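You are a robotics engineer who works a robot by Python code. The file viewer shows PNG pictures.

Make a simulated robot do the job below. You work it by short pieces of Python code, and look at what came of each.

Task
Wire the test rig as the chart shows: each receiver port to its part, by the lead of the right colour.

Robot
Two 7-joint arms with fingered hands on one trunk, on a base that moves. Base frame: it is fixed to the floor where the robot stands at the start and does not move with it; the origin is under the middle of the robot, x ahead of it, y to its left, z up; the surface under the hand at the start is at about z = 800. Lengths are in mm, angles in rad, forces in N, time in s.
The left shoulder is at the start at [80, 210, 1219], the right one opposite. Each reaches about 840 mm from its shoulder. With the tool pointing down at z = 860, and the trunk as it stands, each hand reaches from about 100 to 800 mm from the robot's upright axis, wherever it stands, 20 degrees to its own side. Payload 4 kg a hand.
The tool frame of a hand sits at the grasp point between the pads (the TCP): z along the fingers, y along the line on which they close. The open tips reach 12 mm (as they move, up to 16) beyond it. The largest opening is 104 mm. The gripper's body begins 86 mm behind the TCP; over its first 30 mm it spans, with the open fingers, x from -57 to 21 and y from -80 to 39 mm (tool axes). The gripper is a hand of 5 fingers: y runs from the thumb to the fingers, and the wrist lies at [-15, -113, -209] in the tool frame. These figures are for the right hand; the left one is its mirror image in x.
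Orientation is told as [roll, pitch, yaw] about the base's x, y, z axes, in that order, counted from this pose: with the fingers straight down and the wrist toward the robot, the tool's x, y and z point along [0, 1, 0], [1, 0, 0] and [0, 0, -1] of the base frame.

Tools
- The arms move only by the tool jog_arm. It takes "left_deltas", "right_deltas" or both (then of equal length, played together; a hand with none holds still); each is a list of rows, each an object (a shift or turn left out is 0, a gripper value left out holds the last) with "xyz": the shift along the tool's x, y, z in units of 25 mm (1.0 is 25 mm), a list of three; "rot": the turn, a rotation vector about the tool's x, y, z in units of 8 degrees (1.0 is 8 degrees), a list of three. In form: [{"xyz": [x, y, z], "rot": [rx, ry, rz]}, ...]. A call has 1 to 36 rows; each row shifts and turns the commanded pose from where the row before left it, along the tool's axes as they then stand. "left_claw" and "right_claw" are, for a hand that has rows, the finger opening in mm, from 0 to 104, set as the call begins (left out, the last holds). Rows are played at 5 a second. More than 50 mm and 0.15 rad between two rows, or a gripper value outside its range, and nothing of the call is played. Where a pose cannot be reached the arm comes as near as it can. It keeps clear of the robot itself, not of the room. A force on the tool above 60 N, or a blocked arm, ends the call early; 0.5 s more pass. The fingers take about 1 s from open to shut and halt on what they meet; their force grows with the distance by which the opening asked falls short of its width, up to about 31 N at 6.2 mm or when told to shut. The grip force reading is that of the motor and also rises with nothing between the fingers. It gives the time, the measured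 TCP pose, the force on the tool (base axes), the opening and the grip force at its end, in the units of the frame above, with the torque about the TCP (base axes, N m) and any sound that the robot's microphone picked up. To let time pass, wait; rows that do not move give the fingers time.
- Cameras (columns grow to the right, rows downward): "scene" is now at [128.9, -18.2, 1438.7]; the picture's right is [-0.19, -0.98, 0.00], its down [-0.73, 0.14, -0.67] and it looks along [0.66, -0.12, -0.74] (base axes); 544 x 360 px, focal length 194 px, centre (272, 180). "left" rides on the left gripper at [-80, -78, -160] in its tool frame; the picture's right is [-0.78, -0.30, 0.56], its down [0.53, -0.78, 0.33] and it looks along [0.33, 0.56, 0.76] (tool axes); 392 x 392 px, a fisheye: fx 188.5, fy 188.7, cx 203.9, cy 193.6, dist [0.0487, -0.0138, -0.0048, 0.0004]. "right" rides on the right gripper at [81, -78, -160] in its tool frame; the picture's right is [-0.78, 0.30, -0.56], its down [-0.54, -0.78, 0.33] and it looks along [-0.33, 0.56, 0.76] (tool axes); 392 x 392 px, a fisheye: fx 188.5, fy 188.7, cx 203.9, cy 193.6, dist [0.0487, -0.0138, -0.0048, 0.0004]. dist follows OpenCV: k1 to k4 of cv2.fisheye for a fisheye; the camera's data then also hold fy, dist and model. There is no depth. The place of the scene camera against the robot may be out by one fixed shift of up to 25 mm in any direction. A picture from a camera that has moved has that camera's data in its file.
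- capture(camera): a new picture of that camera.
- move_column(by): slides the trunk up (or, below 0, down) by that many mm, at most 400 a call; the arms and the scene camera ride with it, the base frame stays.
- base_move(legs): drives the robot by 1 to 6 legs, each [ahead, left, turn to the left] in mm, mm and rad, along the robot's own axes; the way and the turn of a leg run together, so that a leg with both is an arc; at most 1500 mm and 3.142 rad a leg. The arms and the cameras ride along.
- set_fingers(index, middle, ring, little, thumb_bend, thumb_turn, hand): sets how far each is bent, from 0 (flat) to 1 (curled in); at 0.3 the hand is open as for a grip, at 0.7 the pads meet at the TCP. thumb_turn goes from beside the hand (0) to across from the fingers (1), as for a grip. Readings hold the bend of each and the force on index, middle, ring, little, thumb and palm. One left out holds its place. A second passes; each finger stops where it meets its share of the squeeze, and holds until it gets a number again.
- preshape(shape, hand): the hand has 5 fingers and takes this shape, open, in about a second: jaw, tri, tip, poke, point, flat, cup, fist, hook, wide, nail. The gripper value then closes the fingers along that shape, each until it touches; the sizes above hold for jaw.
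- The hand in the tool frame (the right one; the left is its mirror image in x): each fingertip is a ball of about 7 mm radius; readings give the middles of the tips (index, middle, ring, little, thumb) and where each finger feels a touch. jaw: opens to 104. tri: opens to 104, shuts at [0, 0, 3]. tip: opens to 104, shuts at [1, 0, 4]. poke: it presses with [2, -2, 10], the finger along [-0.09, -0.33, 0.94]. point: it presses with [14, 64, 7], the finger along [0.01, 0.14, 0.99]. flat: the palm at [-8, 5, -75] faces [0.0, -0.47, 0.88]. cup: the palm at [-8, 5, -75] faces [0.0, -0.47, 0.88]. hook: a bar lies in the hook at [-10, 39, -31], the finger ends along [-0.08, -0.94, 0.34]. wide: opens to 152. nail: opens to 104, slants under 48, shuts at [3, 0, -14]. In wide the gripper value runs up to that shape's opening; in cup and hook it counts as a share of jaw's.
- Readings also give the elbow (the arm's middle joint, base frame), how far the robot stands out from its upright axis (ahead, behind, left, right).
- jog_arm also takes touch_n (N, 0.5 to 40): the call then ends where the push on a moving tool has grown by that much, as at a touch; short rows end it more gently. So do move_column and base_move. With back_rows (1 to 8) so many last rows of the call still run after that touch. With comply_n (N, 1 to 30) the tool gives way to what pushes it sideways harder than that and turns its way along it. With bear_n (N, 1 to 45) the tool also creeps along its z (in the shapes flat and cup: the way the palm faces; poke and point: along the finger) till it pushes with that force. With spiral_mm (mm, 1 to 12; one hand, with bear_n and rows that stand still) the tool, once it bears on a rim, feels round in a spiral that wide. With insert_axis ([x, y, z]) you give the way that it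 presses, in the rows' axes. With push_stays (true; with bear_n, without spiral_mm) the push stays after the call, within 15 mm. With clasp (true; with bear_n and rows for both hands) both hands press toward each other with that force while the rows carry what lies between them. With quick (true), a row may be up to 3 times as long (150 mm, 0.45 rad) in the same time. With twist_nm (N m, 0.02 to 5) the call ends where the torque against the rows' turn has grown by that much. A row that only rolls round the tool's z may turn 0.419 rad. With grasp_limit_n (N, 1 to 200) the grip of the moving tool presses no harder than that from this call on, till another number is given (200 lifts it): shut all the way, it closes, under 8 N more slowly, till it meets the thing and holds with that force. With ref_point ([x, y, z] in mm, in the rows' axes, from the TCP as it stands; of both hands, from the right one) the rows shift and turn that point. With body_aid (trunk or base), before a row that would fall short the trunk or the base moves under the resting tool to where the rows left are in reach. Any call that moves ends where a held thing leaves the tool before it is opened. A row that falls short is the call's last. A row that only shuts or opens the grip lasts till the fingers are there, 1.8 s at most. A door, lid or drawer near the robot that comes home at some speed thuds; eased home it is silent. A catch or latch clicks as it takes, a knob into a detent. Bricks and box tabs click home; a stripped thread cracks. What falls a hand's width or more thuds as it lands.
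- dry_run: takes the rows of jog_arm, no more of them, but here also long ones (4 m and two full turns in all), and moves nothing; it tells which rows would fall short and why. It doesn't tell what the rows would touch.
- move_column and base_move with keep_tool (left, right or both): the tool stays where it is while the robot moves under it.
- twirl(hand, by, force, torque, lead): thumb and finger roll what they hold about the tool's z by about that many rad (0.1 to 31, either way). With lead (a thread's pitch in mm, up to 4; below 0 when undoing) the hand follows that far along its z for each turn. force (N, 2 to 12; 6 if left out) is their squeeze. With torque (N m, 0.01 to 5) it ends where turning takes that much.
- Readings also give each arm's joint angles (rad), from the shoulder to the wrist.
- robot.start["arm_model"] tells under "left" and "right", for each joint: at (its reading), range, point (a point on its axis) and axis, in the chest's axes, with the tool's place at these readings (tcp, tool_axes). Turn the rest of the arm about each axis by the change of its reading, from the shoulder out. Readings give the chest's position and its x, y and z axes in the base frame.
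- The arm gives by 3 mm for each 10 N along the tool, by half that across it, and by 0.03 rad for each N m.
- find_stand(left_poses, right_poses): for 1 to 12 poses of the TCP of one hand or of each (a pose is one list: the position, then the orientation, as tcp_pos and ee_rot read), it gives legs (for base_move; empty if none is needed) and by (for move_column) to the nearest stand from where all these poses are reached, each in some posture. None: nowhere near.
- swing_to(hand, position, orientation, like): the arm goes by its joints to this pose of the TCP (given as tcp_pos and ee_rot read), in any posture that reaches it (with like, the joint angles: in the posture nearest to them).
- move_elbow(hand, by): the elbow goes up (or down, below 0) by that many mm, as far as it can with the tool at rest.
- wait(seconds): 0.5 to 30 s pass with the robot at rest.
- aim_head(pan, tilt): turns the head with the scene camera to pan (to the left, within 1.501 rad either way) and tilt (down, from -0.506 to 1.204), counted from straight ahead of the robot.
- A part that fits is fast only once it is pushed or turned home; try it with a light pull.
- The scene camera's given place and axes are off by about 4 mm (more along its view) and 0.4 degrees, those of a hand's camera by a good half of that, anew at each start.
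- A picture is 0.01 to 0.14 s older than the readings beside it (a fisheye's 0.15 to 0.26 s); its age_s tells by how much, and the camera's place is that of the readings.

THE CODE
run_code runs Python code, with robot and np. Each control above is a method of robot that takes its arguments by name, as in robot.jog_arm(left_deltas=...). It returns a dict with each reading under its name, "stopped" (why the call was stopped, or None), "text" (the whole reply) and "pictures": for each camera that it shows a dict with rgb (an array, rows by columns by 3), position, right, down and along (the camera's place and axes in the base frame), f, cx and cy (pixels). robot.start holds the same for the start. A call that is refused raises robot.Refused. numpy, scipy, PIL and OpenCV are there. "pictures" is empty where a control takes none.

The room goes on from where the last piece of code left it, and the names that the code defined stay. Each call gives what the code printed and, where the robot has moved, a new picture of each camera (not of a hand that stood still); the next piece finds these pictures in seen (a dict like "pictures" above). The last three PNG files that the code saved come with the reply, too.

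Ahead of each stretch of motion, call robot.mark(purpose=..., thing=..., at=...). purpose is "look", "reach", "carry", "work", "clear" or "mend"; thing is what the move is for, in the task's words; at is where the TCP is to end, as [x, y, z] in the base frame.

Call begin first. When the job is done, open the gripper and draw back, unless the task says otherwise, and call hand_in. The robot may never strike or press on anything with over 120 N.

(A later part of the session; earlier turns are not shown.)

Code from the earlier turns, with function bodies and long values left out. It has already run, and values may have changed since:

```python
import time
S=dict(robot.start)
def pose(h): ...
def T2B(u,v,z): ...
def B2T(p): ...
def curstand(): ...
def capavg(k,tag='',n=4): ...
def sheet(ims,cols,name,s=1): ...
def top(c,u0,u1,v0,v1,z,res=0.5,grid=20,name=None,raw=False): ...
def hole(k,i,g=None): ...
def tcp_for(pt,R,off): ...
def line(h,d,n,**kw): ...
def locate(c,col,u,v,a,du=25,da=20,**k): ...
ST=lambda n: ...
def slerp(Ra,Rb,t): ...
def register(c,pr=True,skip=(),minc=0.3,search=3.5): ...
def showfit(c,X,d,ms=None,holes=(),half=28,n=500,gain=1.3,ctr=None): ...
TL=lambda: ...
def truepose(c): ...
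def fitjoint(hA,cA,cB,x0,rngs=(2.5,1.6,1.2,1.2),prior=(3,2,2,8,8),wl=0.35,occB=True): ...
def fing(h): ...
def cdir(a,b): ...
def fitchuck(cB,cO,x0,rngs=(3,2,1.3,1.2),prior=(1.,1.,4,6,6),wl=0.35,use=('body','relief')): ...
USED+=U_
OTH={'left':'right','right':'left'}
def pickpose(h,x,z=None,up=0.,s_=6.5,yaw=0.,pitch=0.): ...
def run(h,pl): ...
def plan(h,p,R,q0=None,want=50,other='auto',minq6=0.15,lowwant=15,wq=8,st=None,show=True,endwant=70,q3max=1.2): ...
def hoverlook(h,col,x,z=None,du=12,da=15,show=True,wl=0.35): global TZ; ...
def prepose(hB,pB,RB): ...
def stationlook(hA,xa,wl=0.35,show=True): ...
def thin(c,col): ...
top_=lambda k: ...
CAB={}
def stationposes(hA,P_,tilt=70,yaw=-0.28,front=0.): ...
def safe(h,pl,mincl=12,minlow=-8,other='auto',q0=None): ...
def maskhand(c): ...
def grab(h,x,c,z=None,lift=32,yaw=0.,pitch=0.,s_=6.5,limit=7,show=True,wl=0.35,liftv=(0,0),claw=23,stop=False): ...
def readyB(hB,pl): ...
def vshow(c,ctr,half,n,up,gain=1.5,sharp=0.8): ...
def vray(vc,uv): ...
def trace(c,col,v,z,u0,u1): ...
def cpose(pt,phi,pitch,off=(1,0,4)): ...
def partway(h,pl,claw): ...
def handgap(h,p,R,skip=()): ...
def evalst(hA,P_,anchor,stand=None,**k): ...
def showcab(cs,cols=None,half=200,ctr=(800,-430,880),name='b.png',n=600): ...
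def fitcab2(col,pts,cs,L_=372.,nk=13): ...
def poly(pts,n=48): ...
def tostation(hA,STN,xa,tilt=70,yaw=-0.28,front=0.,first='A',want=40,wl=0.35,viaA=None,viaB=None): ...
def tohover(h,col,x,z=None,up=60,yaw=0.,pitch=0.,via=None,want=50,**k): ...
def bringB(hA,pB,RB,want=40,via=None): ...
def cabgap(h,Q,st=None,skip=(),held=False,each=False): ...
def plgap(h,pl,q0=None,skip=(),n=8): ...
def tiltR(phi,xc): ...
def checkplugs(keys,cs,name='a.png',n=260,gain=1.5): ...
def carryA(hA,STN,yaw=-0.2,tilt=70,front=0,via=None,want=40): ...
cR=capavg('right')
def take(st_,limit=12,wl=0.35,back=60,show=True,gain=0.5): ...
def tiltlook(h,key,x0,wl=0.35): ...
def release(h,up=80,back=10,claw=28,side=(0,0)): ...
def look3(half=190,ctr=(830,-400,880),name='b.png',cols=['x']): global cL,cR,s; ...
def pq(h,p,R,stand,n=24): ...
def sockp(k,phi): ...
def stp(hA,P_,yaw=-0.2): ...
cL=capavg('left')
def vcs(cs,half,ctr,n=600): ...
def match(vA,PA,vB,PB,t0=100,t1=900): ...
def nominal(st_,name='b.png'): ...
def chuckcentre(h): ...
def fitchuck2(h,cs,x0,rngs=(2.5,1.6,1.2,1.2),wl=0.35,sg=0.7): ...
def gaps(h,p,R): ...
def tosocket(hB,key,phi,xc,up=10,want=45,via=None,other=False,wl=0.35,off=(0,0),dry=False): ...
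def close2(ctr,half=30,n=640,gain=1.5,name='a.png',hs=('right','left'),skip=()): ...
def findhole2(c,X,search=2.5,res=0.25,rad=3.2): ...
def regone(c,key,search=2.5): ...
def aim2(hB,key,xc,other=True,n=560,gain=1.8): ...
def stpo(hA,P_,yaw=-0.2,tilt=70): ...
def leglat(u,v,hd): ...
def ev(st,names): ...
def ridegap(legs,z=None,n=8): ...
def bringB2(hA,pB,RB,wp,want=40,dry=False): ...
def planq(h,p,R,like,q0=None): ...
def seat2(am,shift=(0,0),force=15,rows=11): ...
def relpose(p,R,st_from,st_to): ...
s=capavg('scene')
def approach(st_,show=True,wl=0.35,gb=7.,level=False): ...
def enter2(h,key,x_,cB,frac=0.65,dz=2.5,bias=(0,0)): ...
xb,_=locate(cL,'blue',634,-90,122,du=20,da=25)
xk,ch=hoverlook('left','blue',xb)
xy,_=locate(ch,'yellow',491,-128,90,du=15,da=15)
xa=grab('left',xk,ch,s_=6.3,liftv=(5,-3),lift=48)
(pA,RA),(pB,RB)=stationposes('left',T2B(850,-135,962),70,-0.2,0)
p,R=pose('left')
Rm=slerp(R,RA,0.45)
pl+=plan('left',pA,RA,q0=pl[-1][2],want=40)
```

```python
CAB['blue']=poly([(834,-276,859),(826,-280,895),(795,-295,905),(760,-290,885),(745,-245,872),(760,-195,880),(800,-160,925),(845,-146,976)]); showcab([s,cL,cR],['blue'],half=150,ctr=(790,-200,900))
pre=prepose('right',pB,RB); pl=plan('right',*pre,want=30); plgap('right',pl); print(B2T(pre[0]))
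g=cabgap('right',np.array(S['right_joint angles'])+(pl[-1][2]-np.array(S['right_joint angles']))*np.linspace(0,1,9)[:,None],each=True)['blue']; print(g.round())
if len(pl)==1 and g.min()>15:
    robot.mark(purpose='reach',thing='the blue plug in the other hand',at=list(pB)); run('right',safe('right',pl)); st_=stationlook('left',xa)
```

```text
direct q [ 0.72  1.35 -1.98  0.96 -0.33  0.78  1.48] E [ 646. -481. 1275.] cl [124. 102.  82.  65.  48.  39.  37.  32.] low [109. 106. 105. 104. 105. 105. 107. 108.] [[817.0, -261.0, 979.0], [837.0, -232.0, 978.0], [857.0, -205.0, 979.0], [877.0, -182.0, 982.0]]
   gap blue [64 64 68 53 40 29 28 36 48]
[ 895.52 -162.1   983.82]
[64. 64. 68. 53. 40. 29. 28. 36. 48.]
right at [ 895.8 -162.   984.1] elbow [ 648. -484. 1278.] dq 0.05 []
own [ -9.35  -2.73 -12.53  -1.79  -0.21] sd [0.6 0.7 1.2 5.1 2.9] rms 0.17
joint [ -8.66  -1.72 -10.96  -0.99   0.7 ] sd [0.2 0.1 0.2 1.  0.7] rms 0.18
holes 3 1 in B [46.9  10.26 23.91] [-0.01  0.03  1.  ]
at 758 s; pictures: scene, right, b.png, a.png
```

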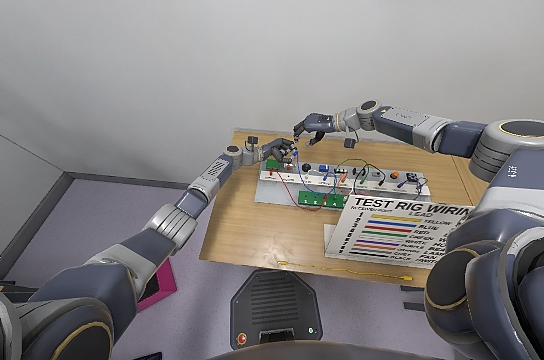

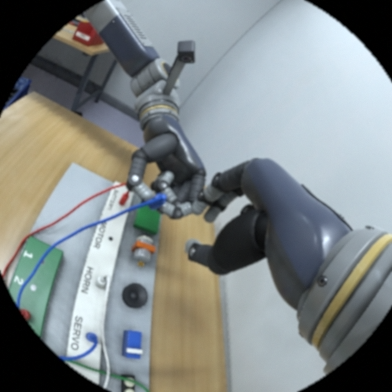

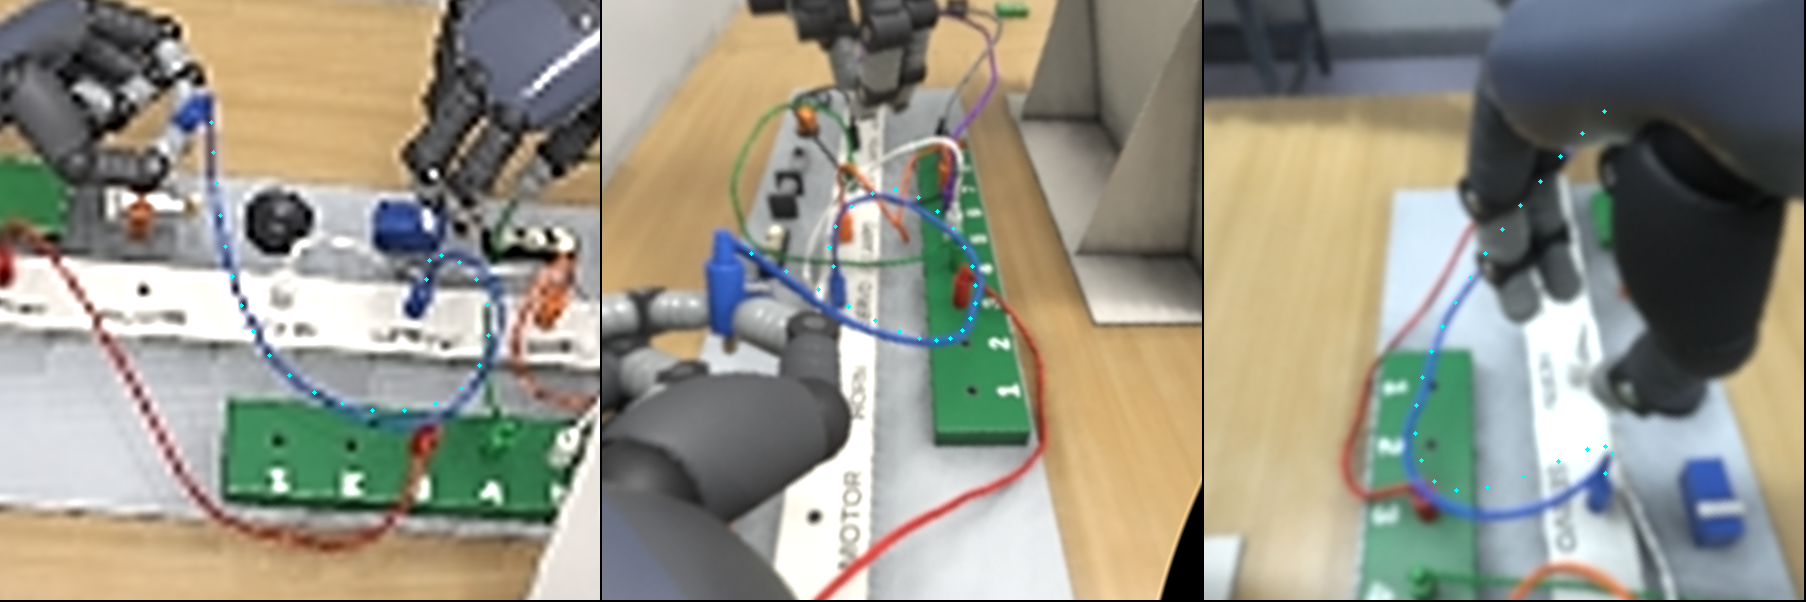

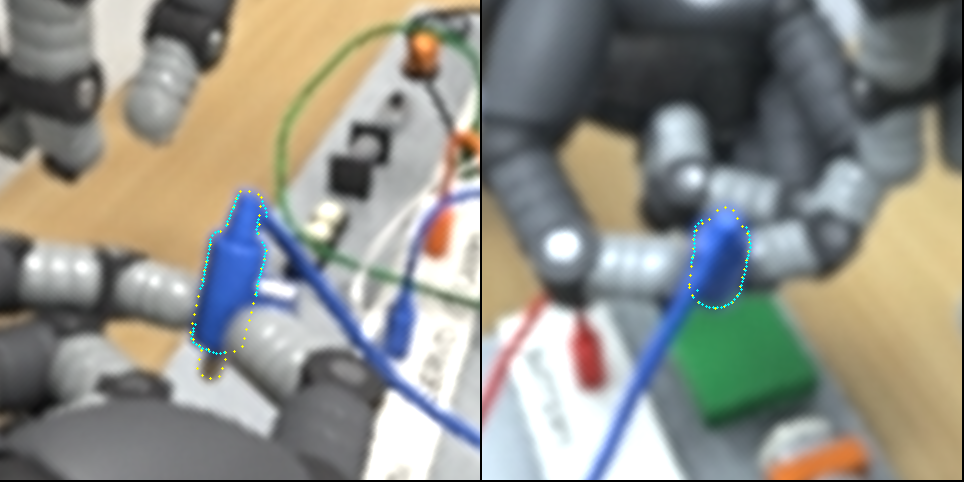

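```python
st_=approach(st_,gb=6.8,level=True); nominal(st_)
```

```text
joint [ -9.54  -2.76 -12.66  -2.25   0.84] sd [0.2 0.2 0.1 0.8 0.8] rms 0.29
in B [ 4.4  -2.47 12.71] [-0.    0.02  1.  ] ffA [6.4, 0.0, 0.0, 0.0, 6.3, 0.1] ffB [0.0, 0.1, 0.0, 0.0, 0.0, 0.0] elbow [ 630. -505. 1271.]
at 760 s; pictures: scene, right, a.png, b.png
```

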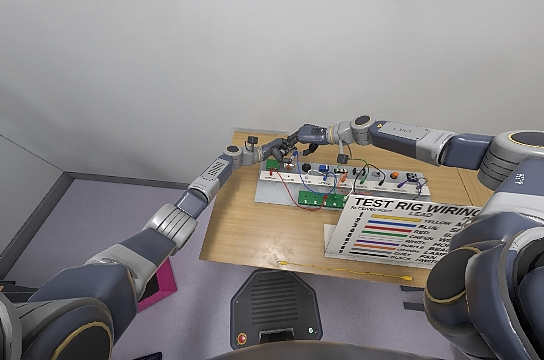

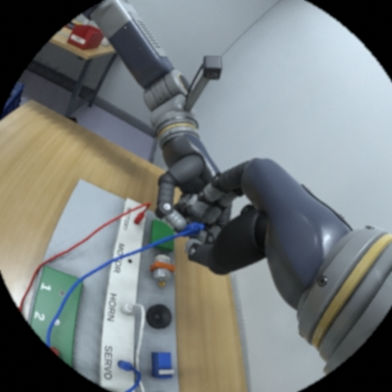

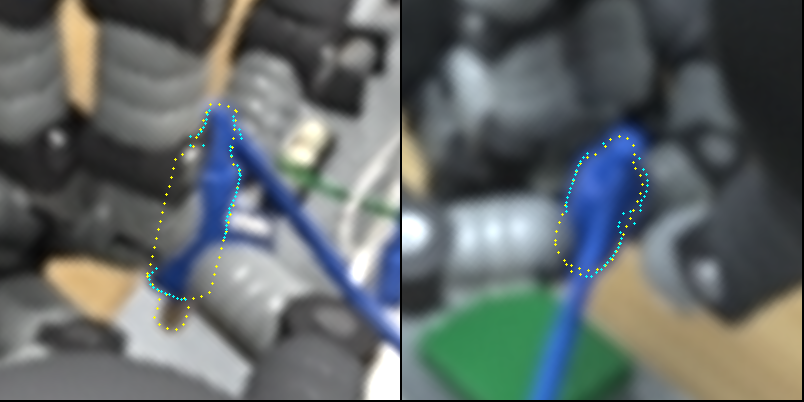

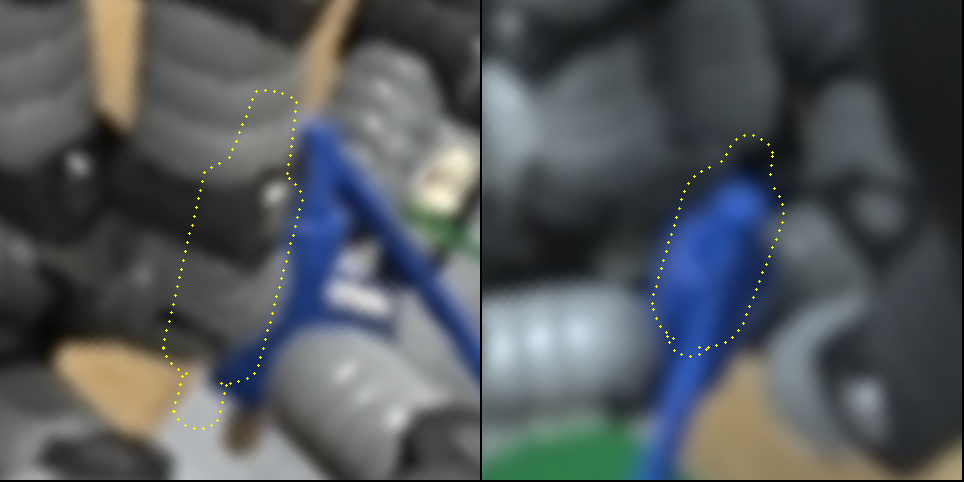

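```python
def recheck(st_,wl=0.35):
    hA=st_['hA']; hB=OTH[hA]; time.sleep(0.3); cA=capavg(hA); cB=capavg(hB); print(register(cA,pr=False),register(cB,pr=False))
    xa,X,d,ms=fitjoint(hA,cA,cB,st_['xa'],prior=(1,1,1,4,4),wl=wl); cur=truepose(cB); inB=cur[1].T@(X-cur[0]); dB=cur[1].T@d
    print('in B',inB,dB,'ffA',S[hA+'_finger forces'],'ffB',S[hB+'_finger forces']); st_.update(inB=inB,dB=dB); nominal(st_); return st_
err=st_['inB']-[0,1.8,3.5+6.8]; R=pose('right')[1]; line('right',R@(err*0.95),2,tail=ST(1))
st_['xa']=np.array([-9.3,-2.7,-12.7,-2,0.8]); st_=recheck(st_)
```

```text
3 1
joint [ -9.38  -2.52 -12.67  -2.94   2.72] sd [0.2 0.2 0.2 0.9 0.9] rms 0.40
in B [-0.    0.78 10.03] [-0.04  0.03  1.  ] ffA [6.3, 0.1, 0.1, 0.1, 6.3, 0.0] ffB [0.1, 0.1, 0.0, 0.0, 0.0, 0.0]
at 761 s; pictures: scene, right, b.png
```

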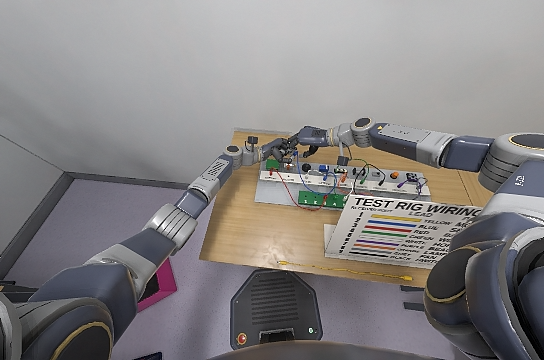

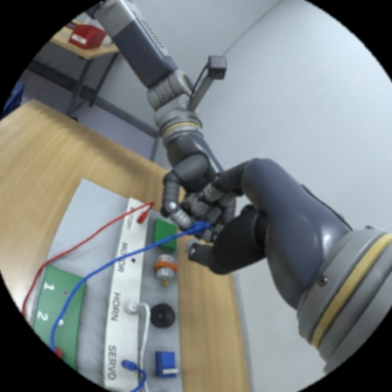

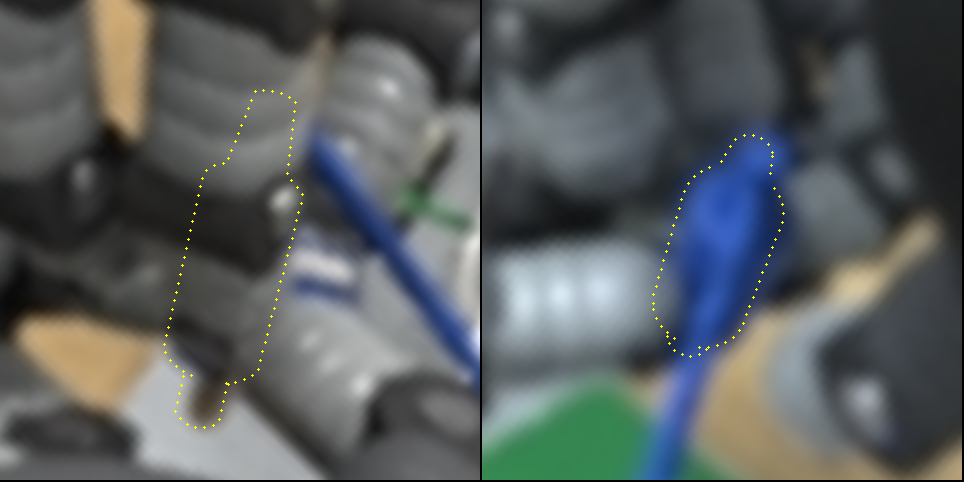

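```python
xc=take(st_,gain=0.8,back=80); print(xc)
H=hole('P',2); tipc=xc[:3]+TL()*cdir(*xc[3:])
for phi in (110,120,130):
    R=tiltR(phi,xc); print(phi,pq('right',tcp_for(H,R,tipc),R,curstand()),[{k:v for k,v in gaps('right',tcp_for(H+[0,0,dz],R,tipc),R).items() if v<25} for dz in (-10,20)])
pl=tosocket('right',('P',2),120,xc,up=14,want=40,via=[(742,-195,930,112)],dry=True)
```

```text
err [-0.   -1.02 -0.27]
right tips [9.8, 5.8, 5.5] [-9.1, 9.6, 3.8] [-0.7, -9.3, 3.7] touch [[7.6, 5.3, 7.0], [-5.2, 6.4, 4.9], None, None, [-0.3, -3.4, 3.1]] ff [7.3, 6.3, 0.1, 0.1, 10.1, 0.0] w 0.8 gf 11.9 F [-0.7, 1.78, 2.16]
right tips [8.9, 4.2, 5.4] [-9.1, 9.6, 3.8] [-0.3, -9.8, 2.5] touch [[3.8, 3.3, 3.5], [-6.2, 5.1, 4.1], None, None, [-0.3, -5.4, 3.2]] ff [4.6, 5.6, 0.0, 0.0, 8.4, 0.0] w 1.2 gf 7.9 F [-0.6, 0.2, -0.6]
chuck [-1.35  0.04 11.17 -0.69 -2.48] sd [0.2 0.3 0.3 1.4 2. ] rms 0.28 tip in tool [-1.59 -0.83 31.15]
[-1.35  0.04 11.17 -0.69 -2.48]
110 (np.float64(53.82625109648738), np.float64(1.1017219503771503)) [{'green': 21.0, 'blue': -3.0, 'red': 9.0}, {'blue': -2.0, 'red': 15.0}]
120 (np.float64(80.92645760593479), np.float64(1.0148617285807093)) [{'green': 23.0, 'blue': -4.0, 'red': 14.0}, {'blue': 2.0, 'red': 17.0}]
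130 (np.float64(86.126574275152), np.float64(0.9315153020822727)) [{'blue': -4.0, 'red': 18.0}, {'blue': 5.0, 'red': 19.0}]
direct q [ 0.71  1.51 -2.25  1.34 -0.6   0.8   1.42] E [ 654. -478. 1327.] cl [65. 63. 67. 68. 63. 59. 55. 52.] low [96. 90. 84. 78. 73. 68. 64. 61.] [[826.0, -145.0, 966.0], [803.0, -151.0, 955.0], [781.0, -161.0, 946.0], [761.0, -176.0, 937.0]]
direct q [ 0.71  1.34 -2.28  1.06 -0.57  1.    1.1 ] E [ 649. -475. 1276.] cl [52. 58. 64. 70. 76. 82. 82. 77.] low [61. 52. 44. 35. 26. 17.  9. -0.] [[745.0, -201.0, 922.0], [748.0, -210.0, 909.0], [749.0, -220.0, 896.0], [749.0, -229.0, 883.0]]
   gap blue [-4 -4  1  6  9 11 16 21 25 18 11  4 -1 -1 -3 -2 -4]
   gap red [89 81 75 72 71 72 76 81 87 81 73 65 56 47 38 29 21]
at 767 s; pictures: scene, right, left, b.png
```

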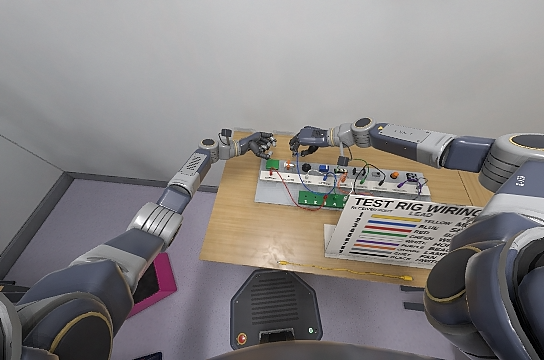

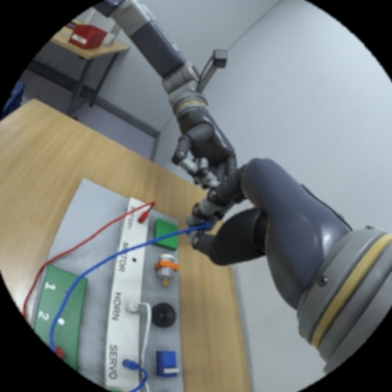

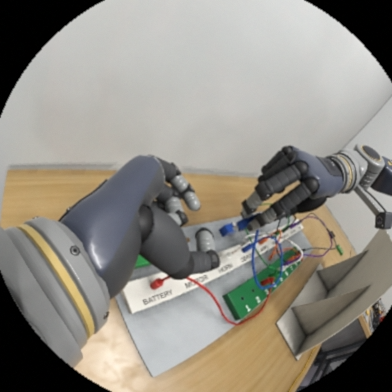

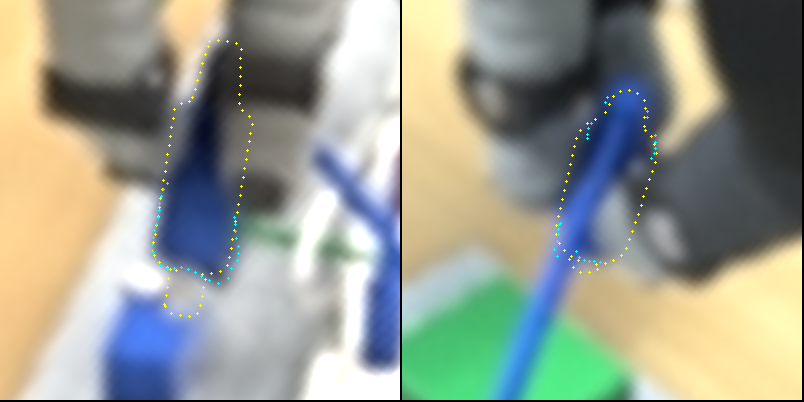

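```python
CAB['blue']=CAB['blue'][:12]
robot.mark(purpose='carry',thing='the blue plug to port 2',at=list(tcp_for(H,tiltR(120,xc),tipc)))
run('right',safe('right',pl[:1])); fing('right'); look3(half=130,ctr=(740,-240,860))
```

```text
right at [ 740.9 -194.4  930. ] elbow [ 655. -481. 1331.] dq 0.04 []
right tips [9.1, 3.1, 3.7] [-9.2, 9.5, 4.8] [-0.1, -9.0, 2.3] touch [[5.5, 3.1, 2.5], [-4.9, 5.9, 6.0], None, None, [0.2, -4.1, 3.8]] ff [6.5, 9.3, 0.0, 0.1, 9.1, 0.1] w 0.1 gf 8.3 F [0.4, -0.3, 0.8]
at 768 s; pictures: scene, right, b.png
```

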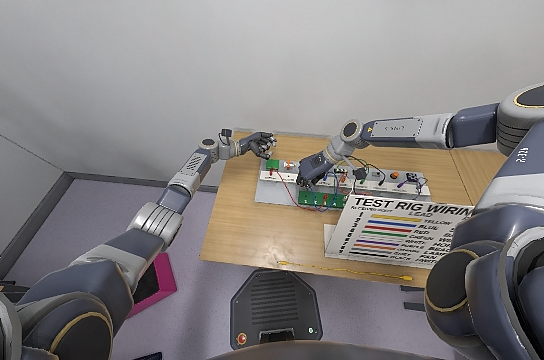

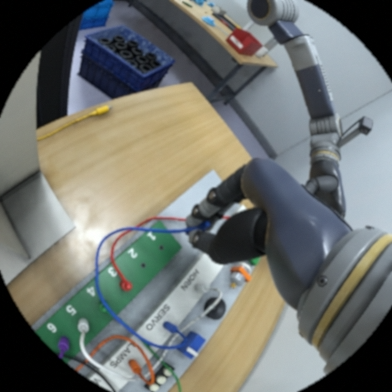

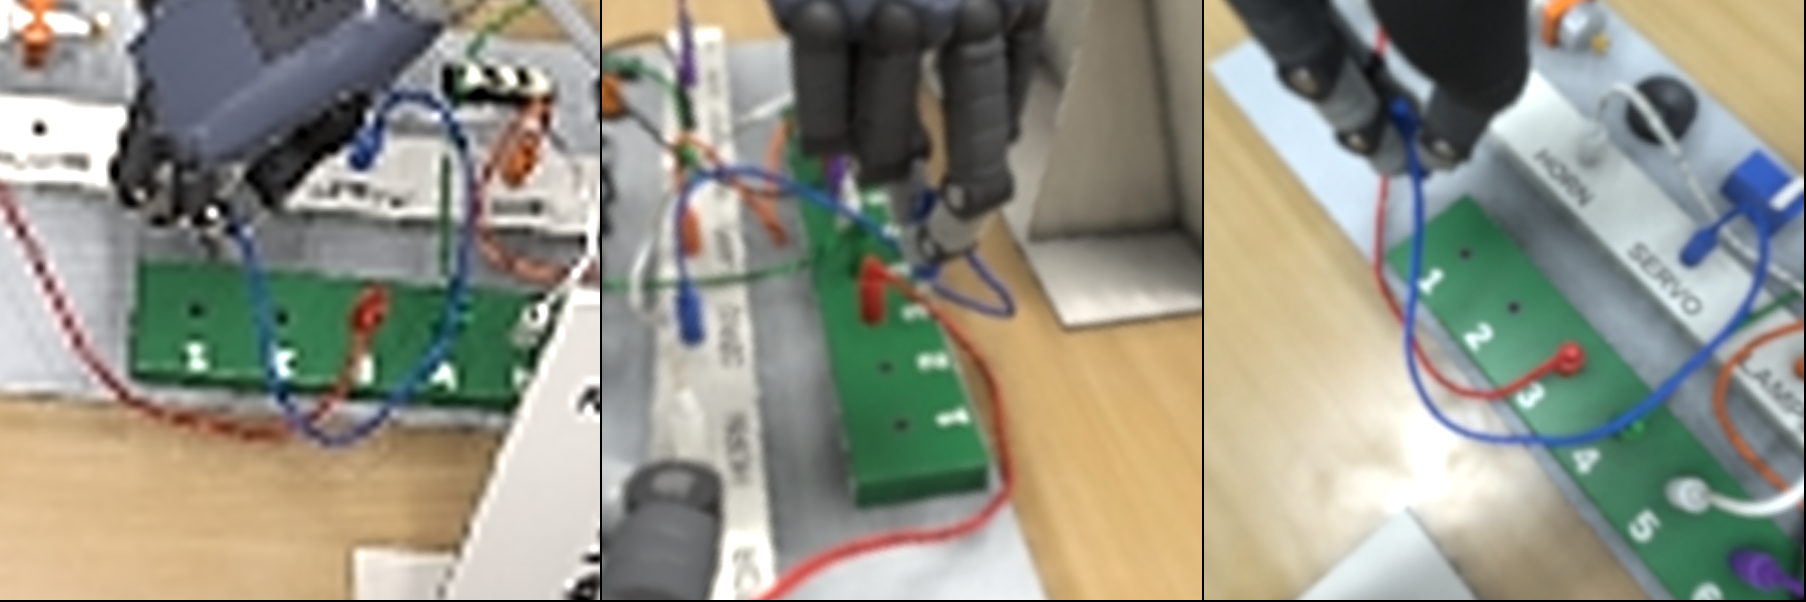

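```python
def aim3(h,key,x0,prior=(0.8,0.8,1.2,3,3),sB=4.0,sO=3.0,wl=0.35,other=True):
    H=hole(*key); time.sleep(0.3); cB=capavg(h,n=6); cO=None; regone(cB,key,search=sB)
    if other:
        cO=capavg(OTH[h],n=6)
        try: regone(cO,key,search=sO)
        except AssertionError: print('other: no hole'); register(cO,skip=[key])
    x_,X,d,ms=fitchuck(cB,cO,np.array(x0,float),prior=prior,rngs=(1.8,1.2,1.2),wl=wl); print('tip-hole',B2T(X+20*d-H),'axis',B2T(d))
    p,R=truepose(cB); print('kept',B2T(p+R@(x0[:3]+20*cdir(*x0[3:]))-H))
    sheet([showfit(c_,X,d,ms,[H],n=560,half=30,gain=1.7,ctr=X+10*d) for c_ in(cB,cO) if c_ is not None],2,'a.png'); return x_,cB,cO
xc=np.array([-1.1,1.0,11.2,-0.5,-2.5]); R=tiltR(120,xc); tipc=xc[:3]+20*cdir(*xc[3:])
pl=safe('right',plan('right',tcp_for(H+[0,0,12],R,tipc),R,want=40)); plgap('right',pl); run('right',pl); fing('right')
x_,cB,cO=aim3('right',('P',2),xc)
```

```text
direct q [ 0.71  1.34 -2.29  1.05 -0.57  1.    1.09] E [ 649. -475. 1274.] cl [45. 52. 60. 67. 74. 81. 81. 76.] low [63. 54. 45. 35. 26. 17.  7. -2.] [[740.0, -201.0, 924.0], [745.0, -210.0, 910.0], [748.0, -220.0, 896.0], [749.0, -229.0, 882.0]]
   gap blue [79 69 59 49 39 30 21 14  9]
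   gap red [89 82 73 65 56 46 37 28 20]
right at [ 747.2 -239.4  867.3] elbow [ 649. -481. 1272.] dq 0.04 []
right tips [9.1, 3.1, 3.7] [-9.2, 9.5, 4.8] [-0.1, -9.0, 2.3] touch [[4.4, 2.9, 3.8], [-5.8, 6.1, 4.7], None, None, [-1.3, -4.4, 3.0]] ff [4.7, 7.1, 0.0, 0.0, 7.7, 0.1] w 0.1 gf 8.8 F [-0.6, 0.2, -0.8]
right seen off [-0.69  0.42] reg [ 0.1  0.6 -0.1] [-0.6  0.1 -0.1] 0.58
other: no hole
left holes ['P1'] err [0.06] shift [ 0.6 -0.5  0.1] [ 0.8  0.8 -0.6]
chuck [ 0.08  0.72  8.81  3.71 -3.84] sd [0.4 0.4 0.6 2.  2.1] rms 0.35 tip in tool [ 1.38 -0.61 28.72]
tip-hole [-3.37 -0.19 14.65] axis [-0.05 -0.06 -1.  ]
kept [-1.51  1.84 12.2 ]
at 769 s; pictures: scene, right, a.png
```

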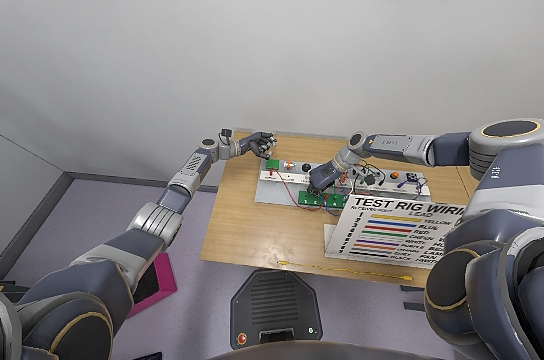

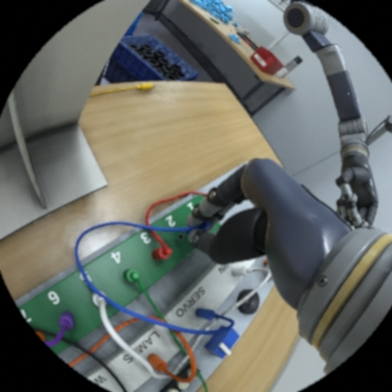

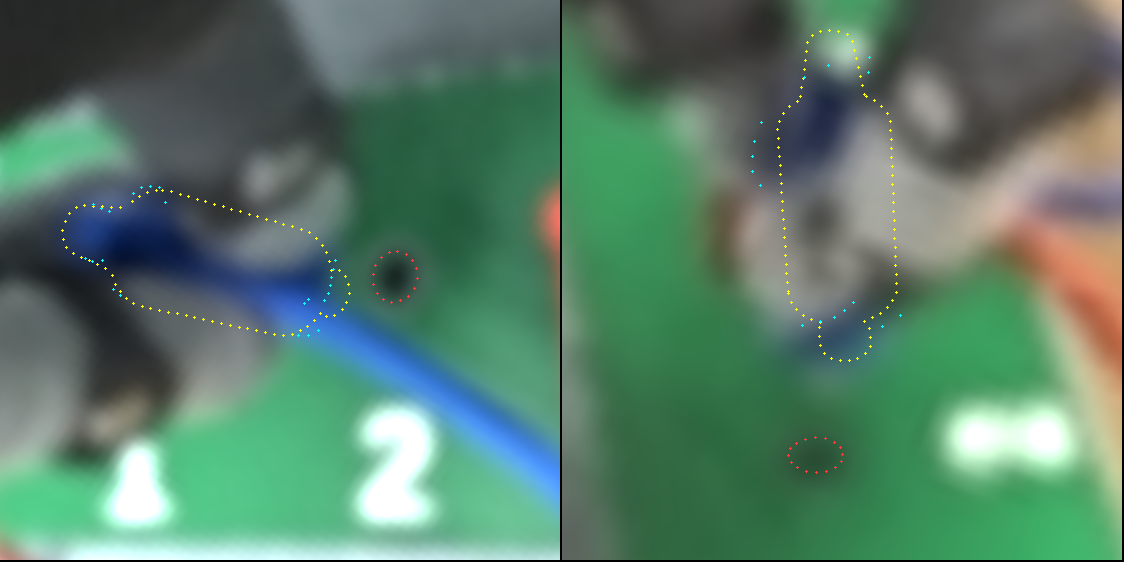

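```python
p,R=truepose(cB); ims=[]
for x0 in ([-1.5,2.0,12.3,1,-3],[-2.0,2.4,13.0,-2,-5]):
    X=p+R@x0[:3]; d=R@cdir(*x0[3:]); print(B2T(X+20*d-H),B2T(d)); ims+=[showfit(c_,X,d,None,[H],n=480,half=28,gain=1.9,ctr=X+8*d) for c_ in (cB,cO)]
sheet(ims,2,'a.png')
```

```text
[-2.05  2.53 11.15] [-0.02 -0.02 -1.  ]
[-0.58  3.06 10.48] [ 0.05 -0.03 -1.  ]
at 769 s; pictures: a.png
```

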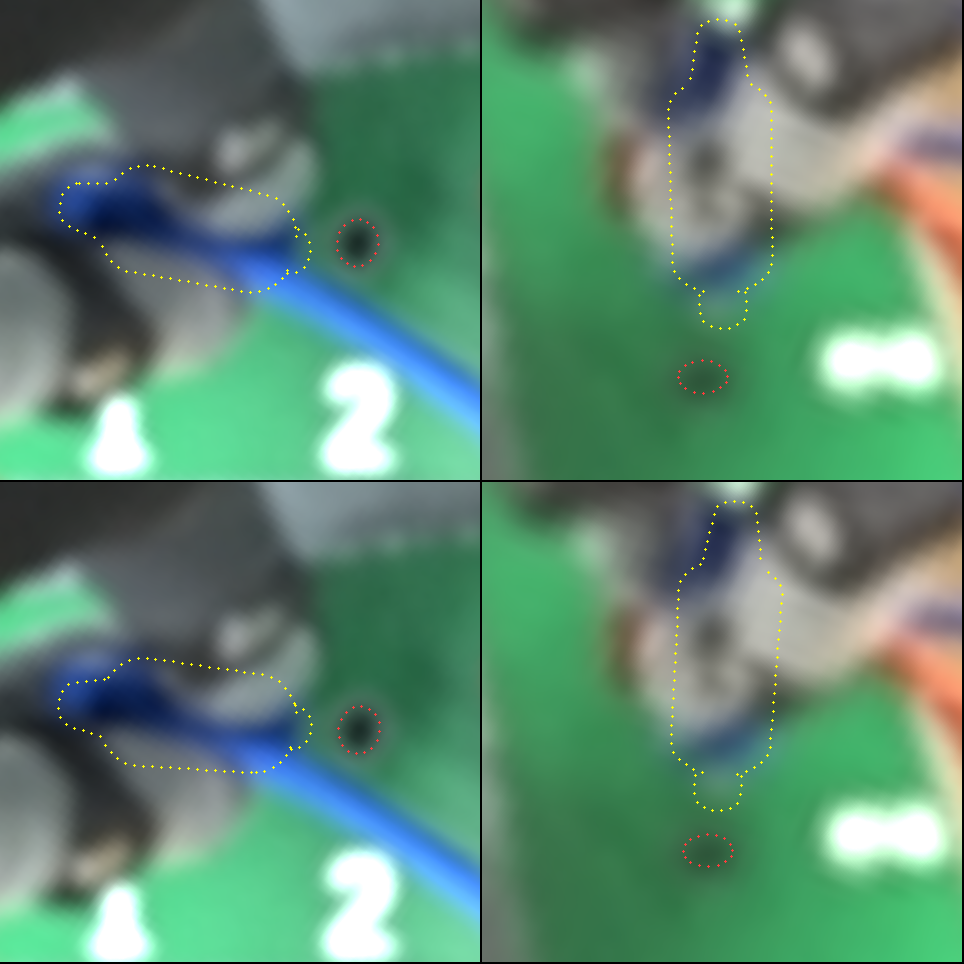

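```python
x_=np.array([-1.7,2.0,12.3,1,-3.2]); am,t=enter2('right',('P',2),x_,cB,frac=0.5)
```

```text
no holes
tip-hole [-0.1   0.04 -3.36] holes 0 F [-0.3, 0.3, 4.1] ff [7.9, 11.8, 0.0, 0.1, 11.1, 0.0] [] | None
elbow [ 643. -482. 1255.]
at 772 s; pictures: scene, right
```

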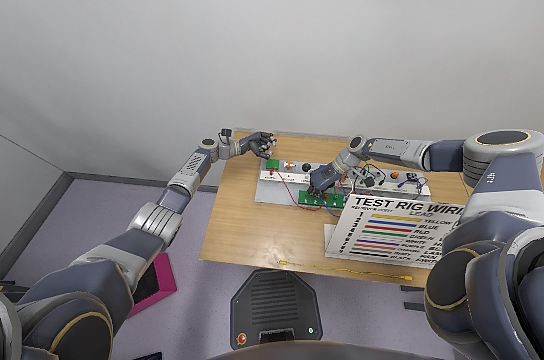

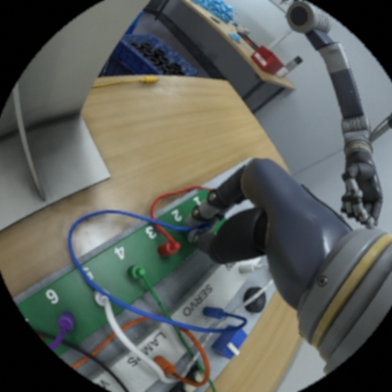

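```python
ok,t=seat2(am,(0,0),force=15); print(B2T(S['right_elbow']))
```

```text
no holes
tip-hole [ -0.16  -1.64 -10.53] holes 0 F [-0.77, -0.55, 11.09] ff [10.5, 13.2, 0.0, 0.1, 13.1, 0.1] ['heard: snap'] | None
True
right tips [9.2, 2.1, 4.0] [-9.2, 9.5, 4.8] [-0.1, -9.0, 2.3] touch [[5.4, 2.5, 4.1], [-4.5, 7.3, 6.7], None, None, [-0.5, -2.9, 2.9]] ff [10.5, 13.2, 0.0, 0.1, 13.1, 0.1] w 0.5 gf 12.2 F [-0.77, -0.55, 11.09]
[ 644.13 -479.59 1248.8 ]
at 774 s; pictures: scene, right
```

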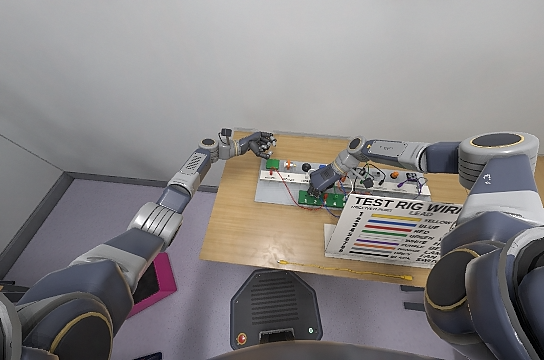

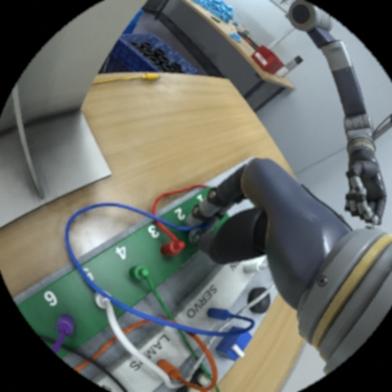

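```python
USED.append(('P',2)); release('right',up=135,back=60,claw=25,side=(10,10))
look3(half=170,ctr=(750,-200,850)); print(B2T(pose('right')[0]),B2T(S['right_elbow']),B2T(pose('left')[0]))
top(s,440,960,-620,200,807,0.7,40,'a.png');
```

```text
F [-0.4, 0.1, -0.3] [0.0, 0.0, 0.0, 0.1, 0.1, 0.0]
[ 812.94 -202.52  978.9 ] [ 670.1  -457.06 1326.  ] [857.44 -65.36 962.3 ]
at 778 s; pictures: scene, right, b.png, a.png
```

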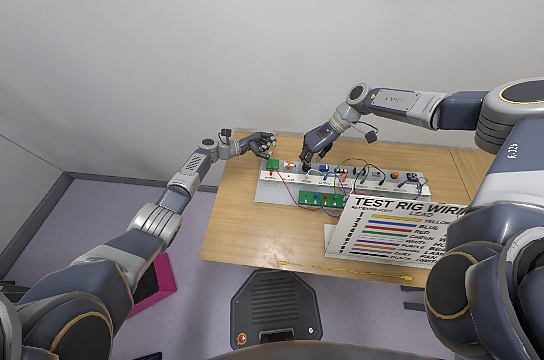

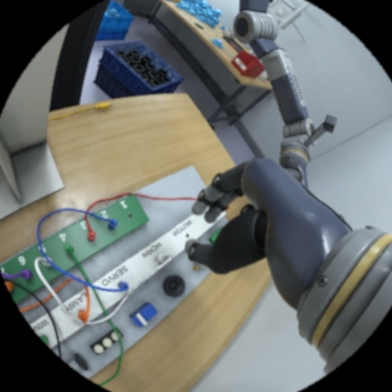

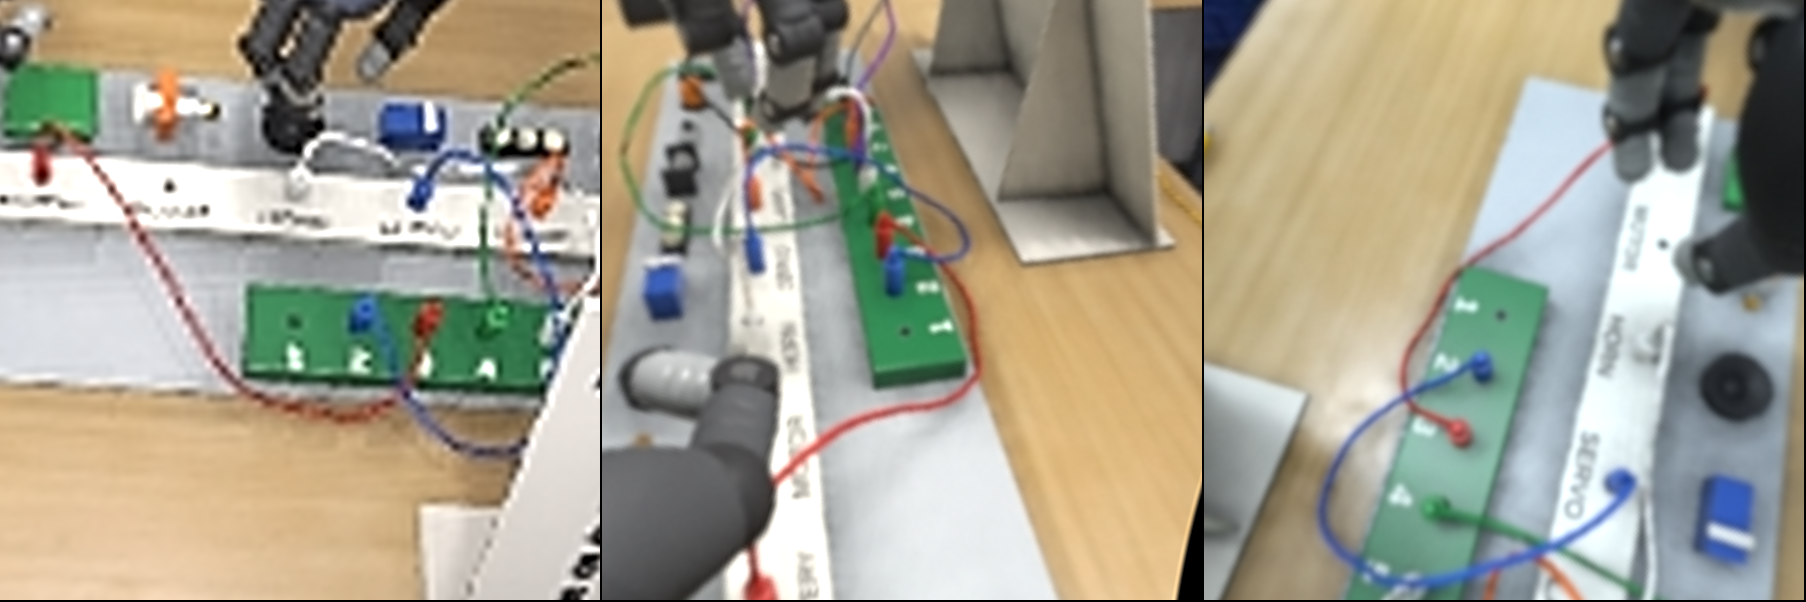

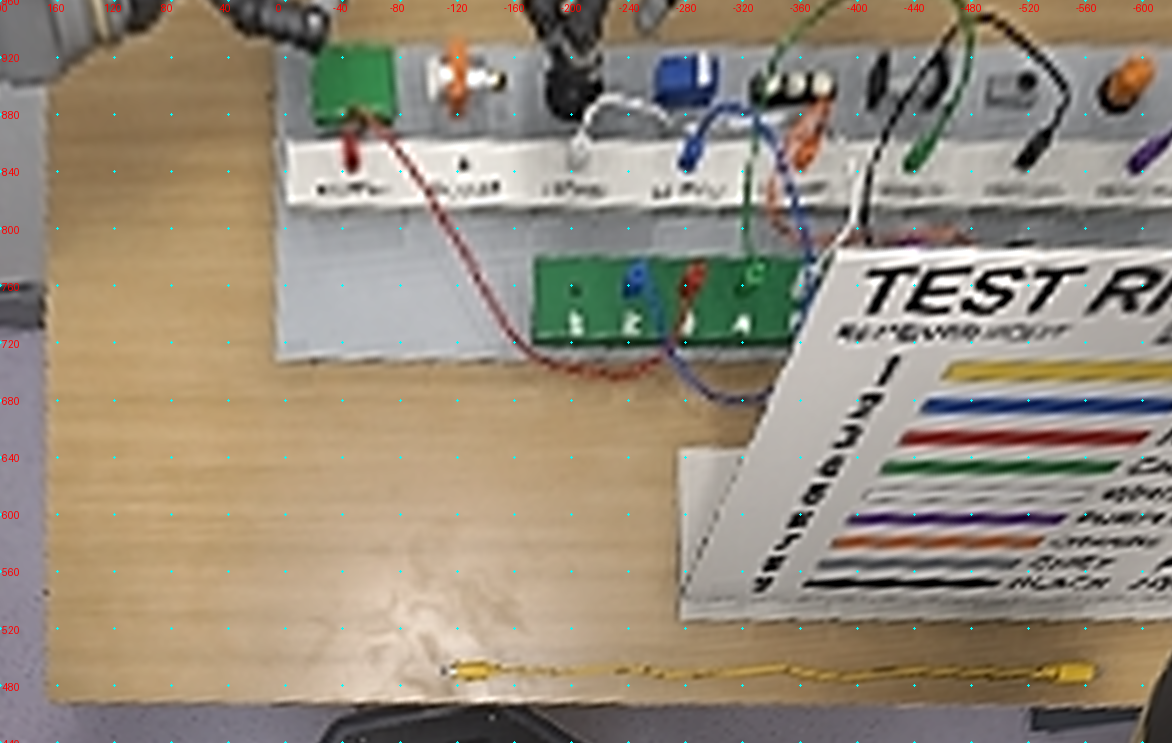

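```python
CAB['blue']=poly([(834,-276,859),(828,-282,895),(795,-315,908),(745,-345,900),(695,-345,870),(672,-310,848),(690,-265,845),(725,-245,853),(748,-238,859)]); showcab([s,cL,cR],['blue'],half=170,ctr=(750,-200,850))
st=curstand(); f2=lambda h,p,R:'%d/%.1f'%pq(h,p,R,st)
for x_ in [(555,-125,-155),(560,-160,-145),(570,-100,-170),(550,-190,-135)]: print('R pick',x_,[f2('right',*pickpose('right',x_,up=u_)) for u_ in (0,55)],'L',[f2('left',*pickpose('left',x_,up=u_,yaw=-10)) for u_ in (0,55)])
for x_ in [(570,-20,160),(560,-50,170),(560,-60,185)]: print('L pick',x_,[f2('left',*pickpose('left',x_,up=u_)) for u_ in (0,55)])
for P_ in ((840,-130,965),(820,-130,965),(820,-200,965),(800,-60,965)):
    print('A=right',P_,[[f2(h,p,R) for h,p,R in stpo('right',P_,yaw=y)] for y in (0,-0.2,-0.4)])
print('P1 left',[f2('left',*sockp(('P',1),ph)) for ph in (-60,-80,-100,-120,-135)],'S2 left',[f2('left',*sockp(('S',2),ph)) for ph in (-60,-80,-100,-120)])
print('P1 right',[f2('right',*sockp(('P',1),ph)) for ph in (90,105,120,135)],'S2 right',[f2('right',*sockp(('S',2),ph)) for ph in (75,90,105,120)])
for P_ in ((770,30,955),(800,0,955),(830,-30,960),(760,80,955)):
    print('A=left',P_,[[f2(h,p,R) for h,p,R in stpo('left',P_,yaw=y)] for y in (0,-0.2,-0.4)])
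```

```text
R pick (555, -125, -155) ['100/1.3', '108/1.5'] L ['-12/0.9', '-2/1.1']
R pick (560, -160, -145) ['86/1.5', '65/1.7'] L ['-52/0.6', '-39/0.8']
R pick (570, -100, -170) ['98/1.2', '107/1.3'] L ['18/1.0', '27/1.2']
R pick (550, -190, -135) ['20/1.6', '-1/1.8'] L ['-61/0.4', '-48/0.7']
L pick (570, -20, 160) ['110/1.4', '122/1.6']
L pick (560, -50, 170) ['81/1.3', '89/1.5']
L pick (560, -60, 185) ['52/1.1', '59/1.3']
A=right (840, -130, 965) [['-5/1.3', '-999/0.0'], ['13/1.1', '136/0.3'], ['31/0.9', '153/0.7']]
A=right (820, -130, 965) [['-17/1.3', '-999/0.0'], ['5/1.2', '146/0.6'], ['22/1.0', '159/0.9']]
A=right (820, -200, 965) [['-45/1.3', '-999/0.0'], ['0/1.1', '132/0.5'], ['20/0.9', '146/0.8']]
A=right (800, -60, 965) [['-24/1.4', '144/0.3'], ['15/1.2', '163/0.7'], ['38/1.1', '175/1.0']]
P1 left ['126/1.0', '122/0.8', '109/0.5', '-999/0.0', '-999/0.0'] S2 left ['127/0.6', '111/0.2', '-999/0.0', '-999/0.0']
P1 right ['52/1.3', '69/1.2', '81/1.1', '88/0.9'] S2 right ['81/1.0', '89/0.9', '90/0.6', '92/0.4']
A=left (770, 30, 955) [['147/1.1', '136/1.0'], ['153/0.8', '118/1.2'], ['156/0.6', '94/1.4']]
A=left (800, 0, 955) [['141/1.0', '145/0.9'], ['144/0.7', '130/1.1'], ['146/0.4', '106/1.3']]
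A=left (830, -30, 960) [['144/0.9', '147/0.8'], ['145/0.6', '147/1.0'], ['-999/0.0', '125/1.2']]
A=left (760, 80, 955) [['166/1.0', '135/1.0'], ['175/0.8', '123/1.2'], ['167/0.5', '106/1.4']]
at 778 s; pictures: b.png
```

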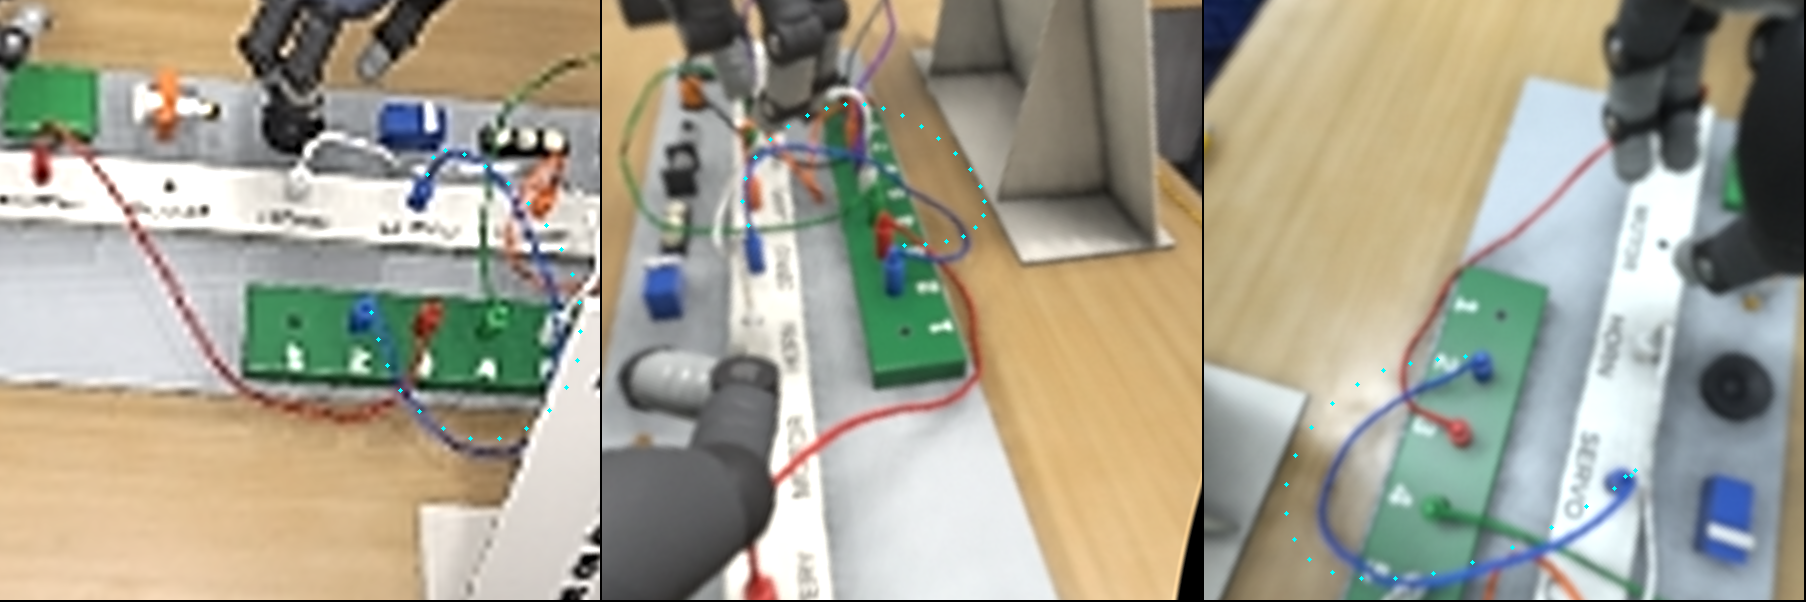

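```python
def tractrix(wp,R0=(489,-533),T0=(489,-556)):
    r=np.array(R0,float); t=np.array(T0,float); out=[]
    for a,b in zip(wp[:-1],wp[1:]):
        for k in np.linspace(0,1,60):
            q=np.array(a)+(np.array(b)-np.array(a))*k; d=q[:2]-r; n=np.linalg.norm(d)
            if n>q[2]: r=r+d/n*(n-q[2])
            d=r-t; t=r-d/np.linalg.norm(d)*23
        out.append((np.round(b[:2]).tolist(),t.round().tolist(),round(np.degrees(np.arctan2(*(t-r)[::-1]))),round(q[2]-n)))
    return out
for wp in ([(491,-128,405),(505,120,395),(545,330,390),(680,335,390),(790,235,385),(830,-30,270),(834,-124,255)],
           [(491,-128,405),(505,140,395),(560,370,390),(700,345,390),(800,225,385),(830,-40,270),(834,-124,255)],
           [(491,-128,405),(505,140,395),(580,400,390),(720,350,390),(800,235,380),(840,-60,270),(834,-124,255)]):
    print(); 
    for o in tractrix(wp): print(o)
for u,v,ph in [(505,140,0),(560,370,-8),(580,400,-10),(700,345,-25),(720,350,-28),(800,225,-42)]:
    print((u,v,ph),f2('left',*pickpose('left',(u,v,90+ph),up=55)))
print(f2('left',*pickpose('left',xy,up=55)),f2('left',*pickpose('left',xy)))
pl=plan('left',*pickpose('left',xy,up=55),want=40,lowwant=8); plgap('left',pl)
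```

```text
([505, 120], [493.0, -298.0], -92, -4)
([545, 330], [506.0, -81.0], -95, -4)
([680, 335], [513.0, -42.0], -107, -1)
([790, 235], [513.0, -42.0], -107, 13)
([830, -30], [538.0, -24.0], -163, -3)
([834, -124], [576.0, -23.0], 170, -1)

([505, 140], [493.0, -278.0], -92, -5)
([560, 370], [510.0, -40.0], -97, -4)
([700, 345], [514.0, -23.0], -105, -1)
([800, 225], [514.0, -23.0], -105, 25)
([830, -40], [540.0, -6.0], -169, -3)
([834, -124], [581.0, -9.0], 165, -1)

([505, 140], [493.0, -278.0], -92, -5)
([580, 400], [517.0, -8.0], -98, -5)
([720, 350], [517.0, -8.0], -99, 0)
([800, 235], [517.0, -8.0], -99, 24)
([840, -60], [556.0, 8.0], -180, -4)
([834, -124], [587.0, 3.0], 162, -1)
(505, 140, 0) -998/0.0
(560, 370, -8) 227/1.4
(580, 400, -10) 227/1.2
(700, 345, -25) 212/0.9
(720, 350, -28) 207/0.8
(800, 225, -42) 185/0.7
107/1.8 102/1.6
via [ 0.36  0.73 -1.29  1.33  0.99 -1.27  0.78] q [-0.1   0.85 -2.29  1.8   0.12 -1.61  2.22] E [ 543.  133. 1143.] cl [114.  91.  97. 108. 103.  55.  84.  97.] low [71. 64. 52. 44. 28. 37. 30. 39.] [[824.0, -80.0, 961.0], [744.0, -98.0, 935.0], [687.0, -89.0, 911.0], [584.0, -115.0, 857.0], [516.0, -117.0, 844.0]]
at 778 s; pictures: none, as the robot has not moved
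```

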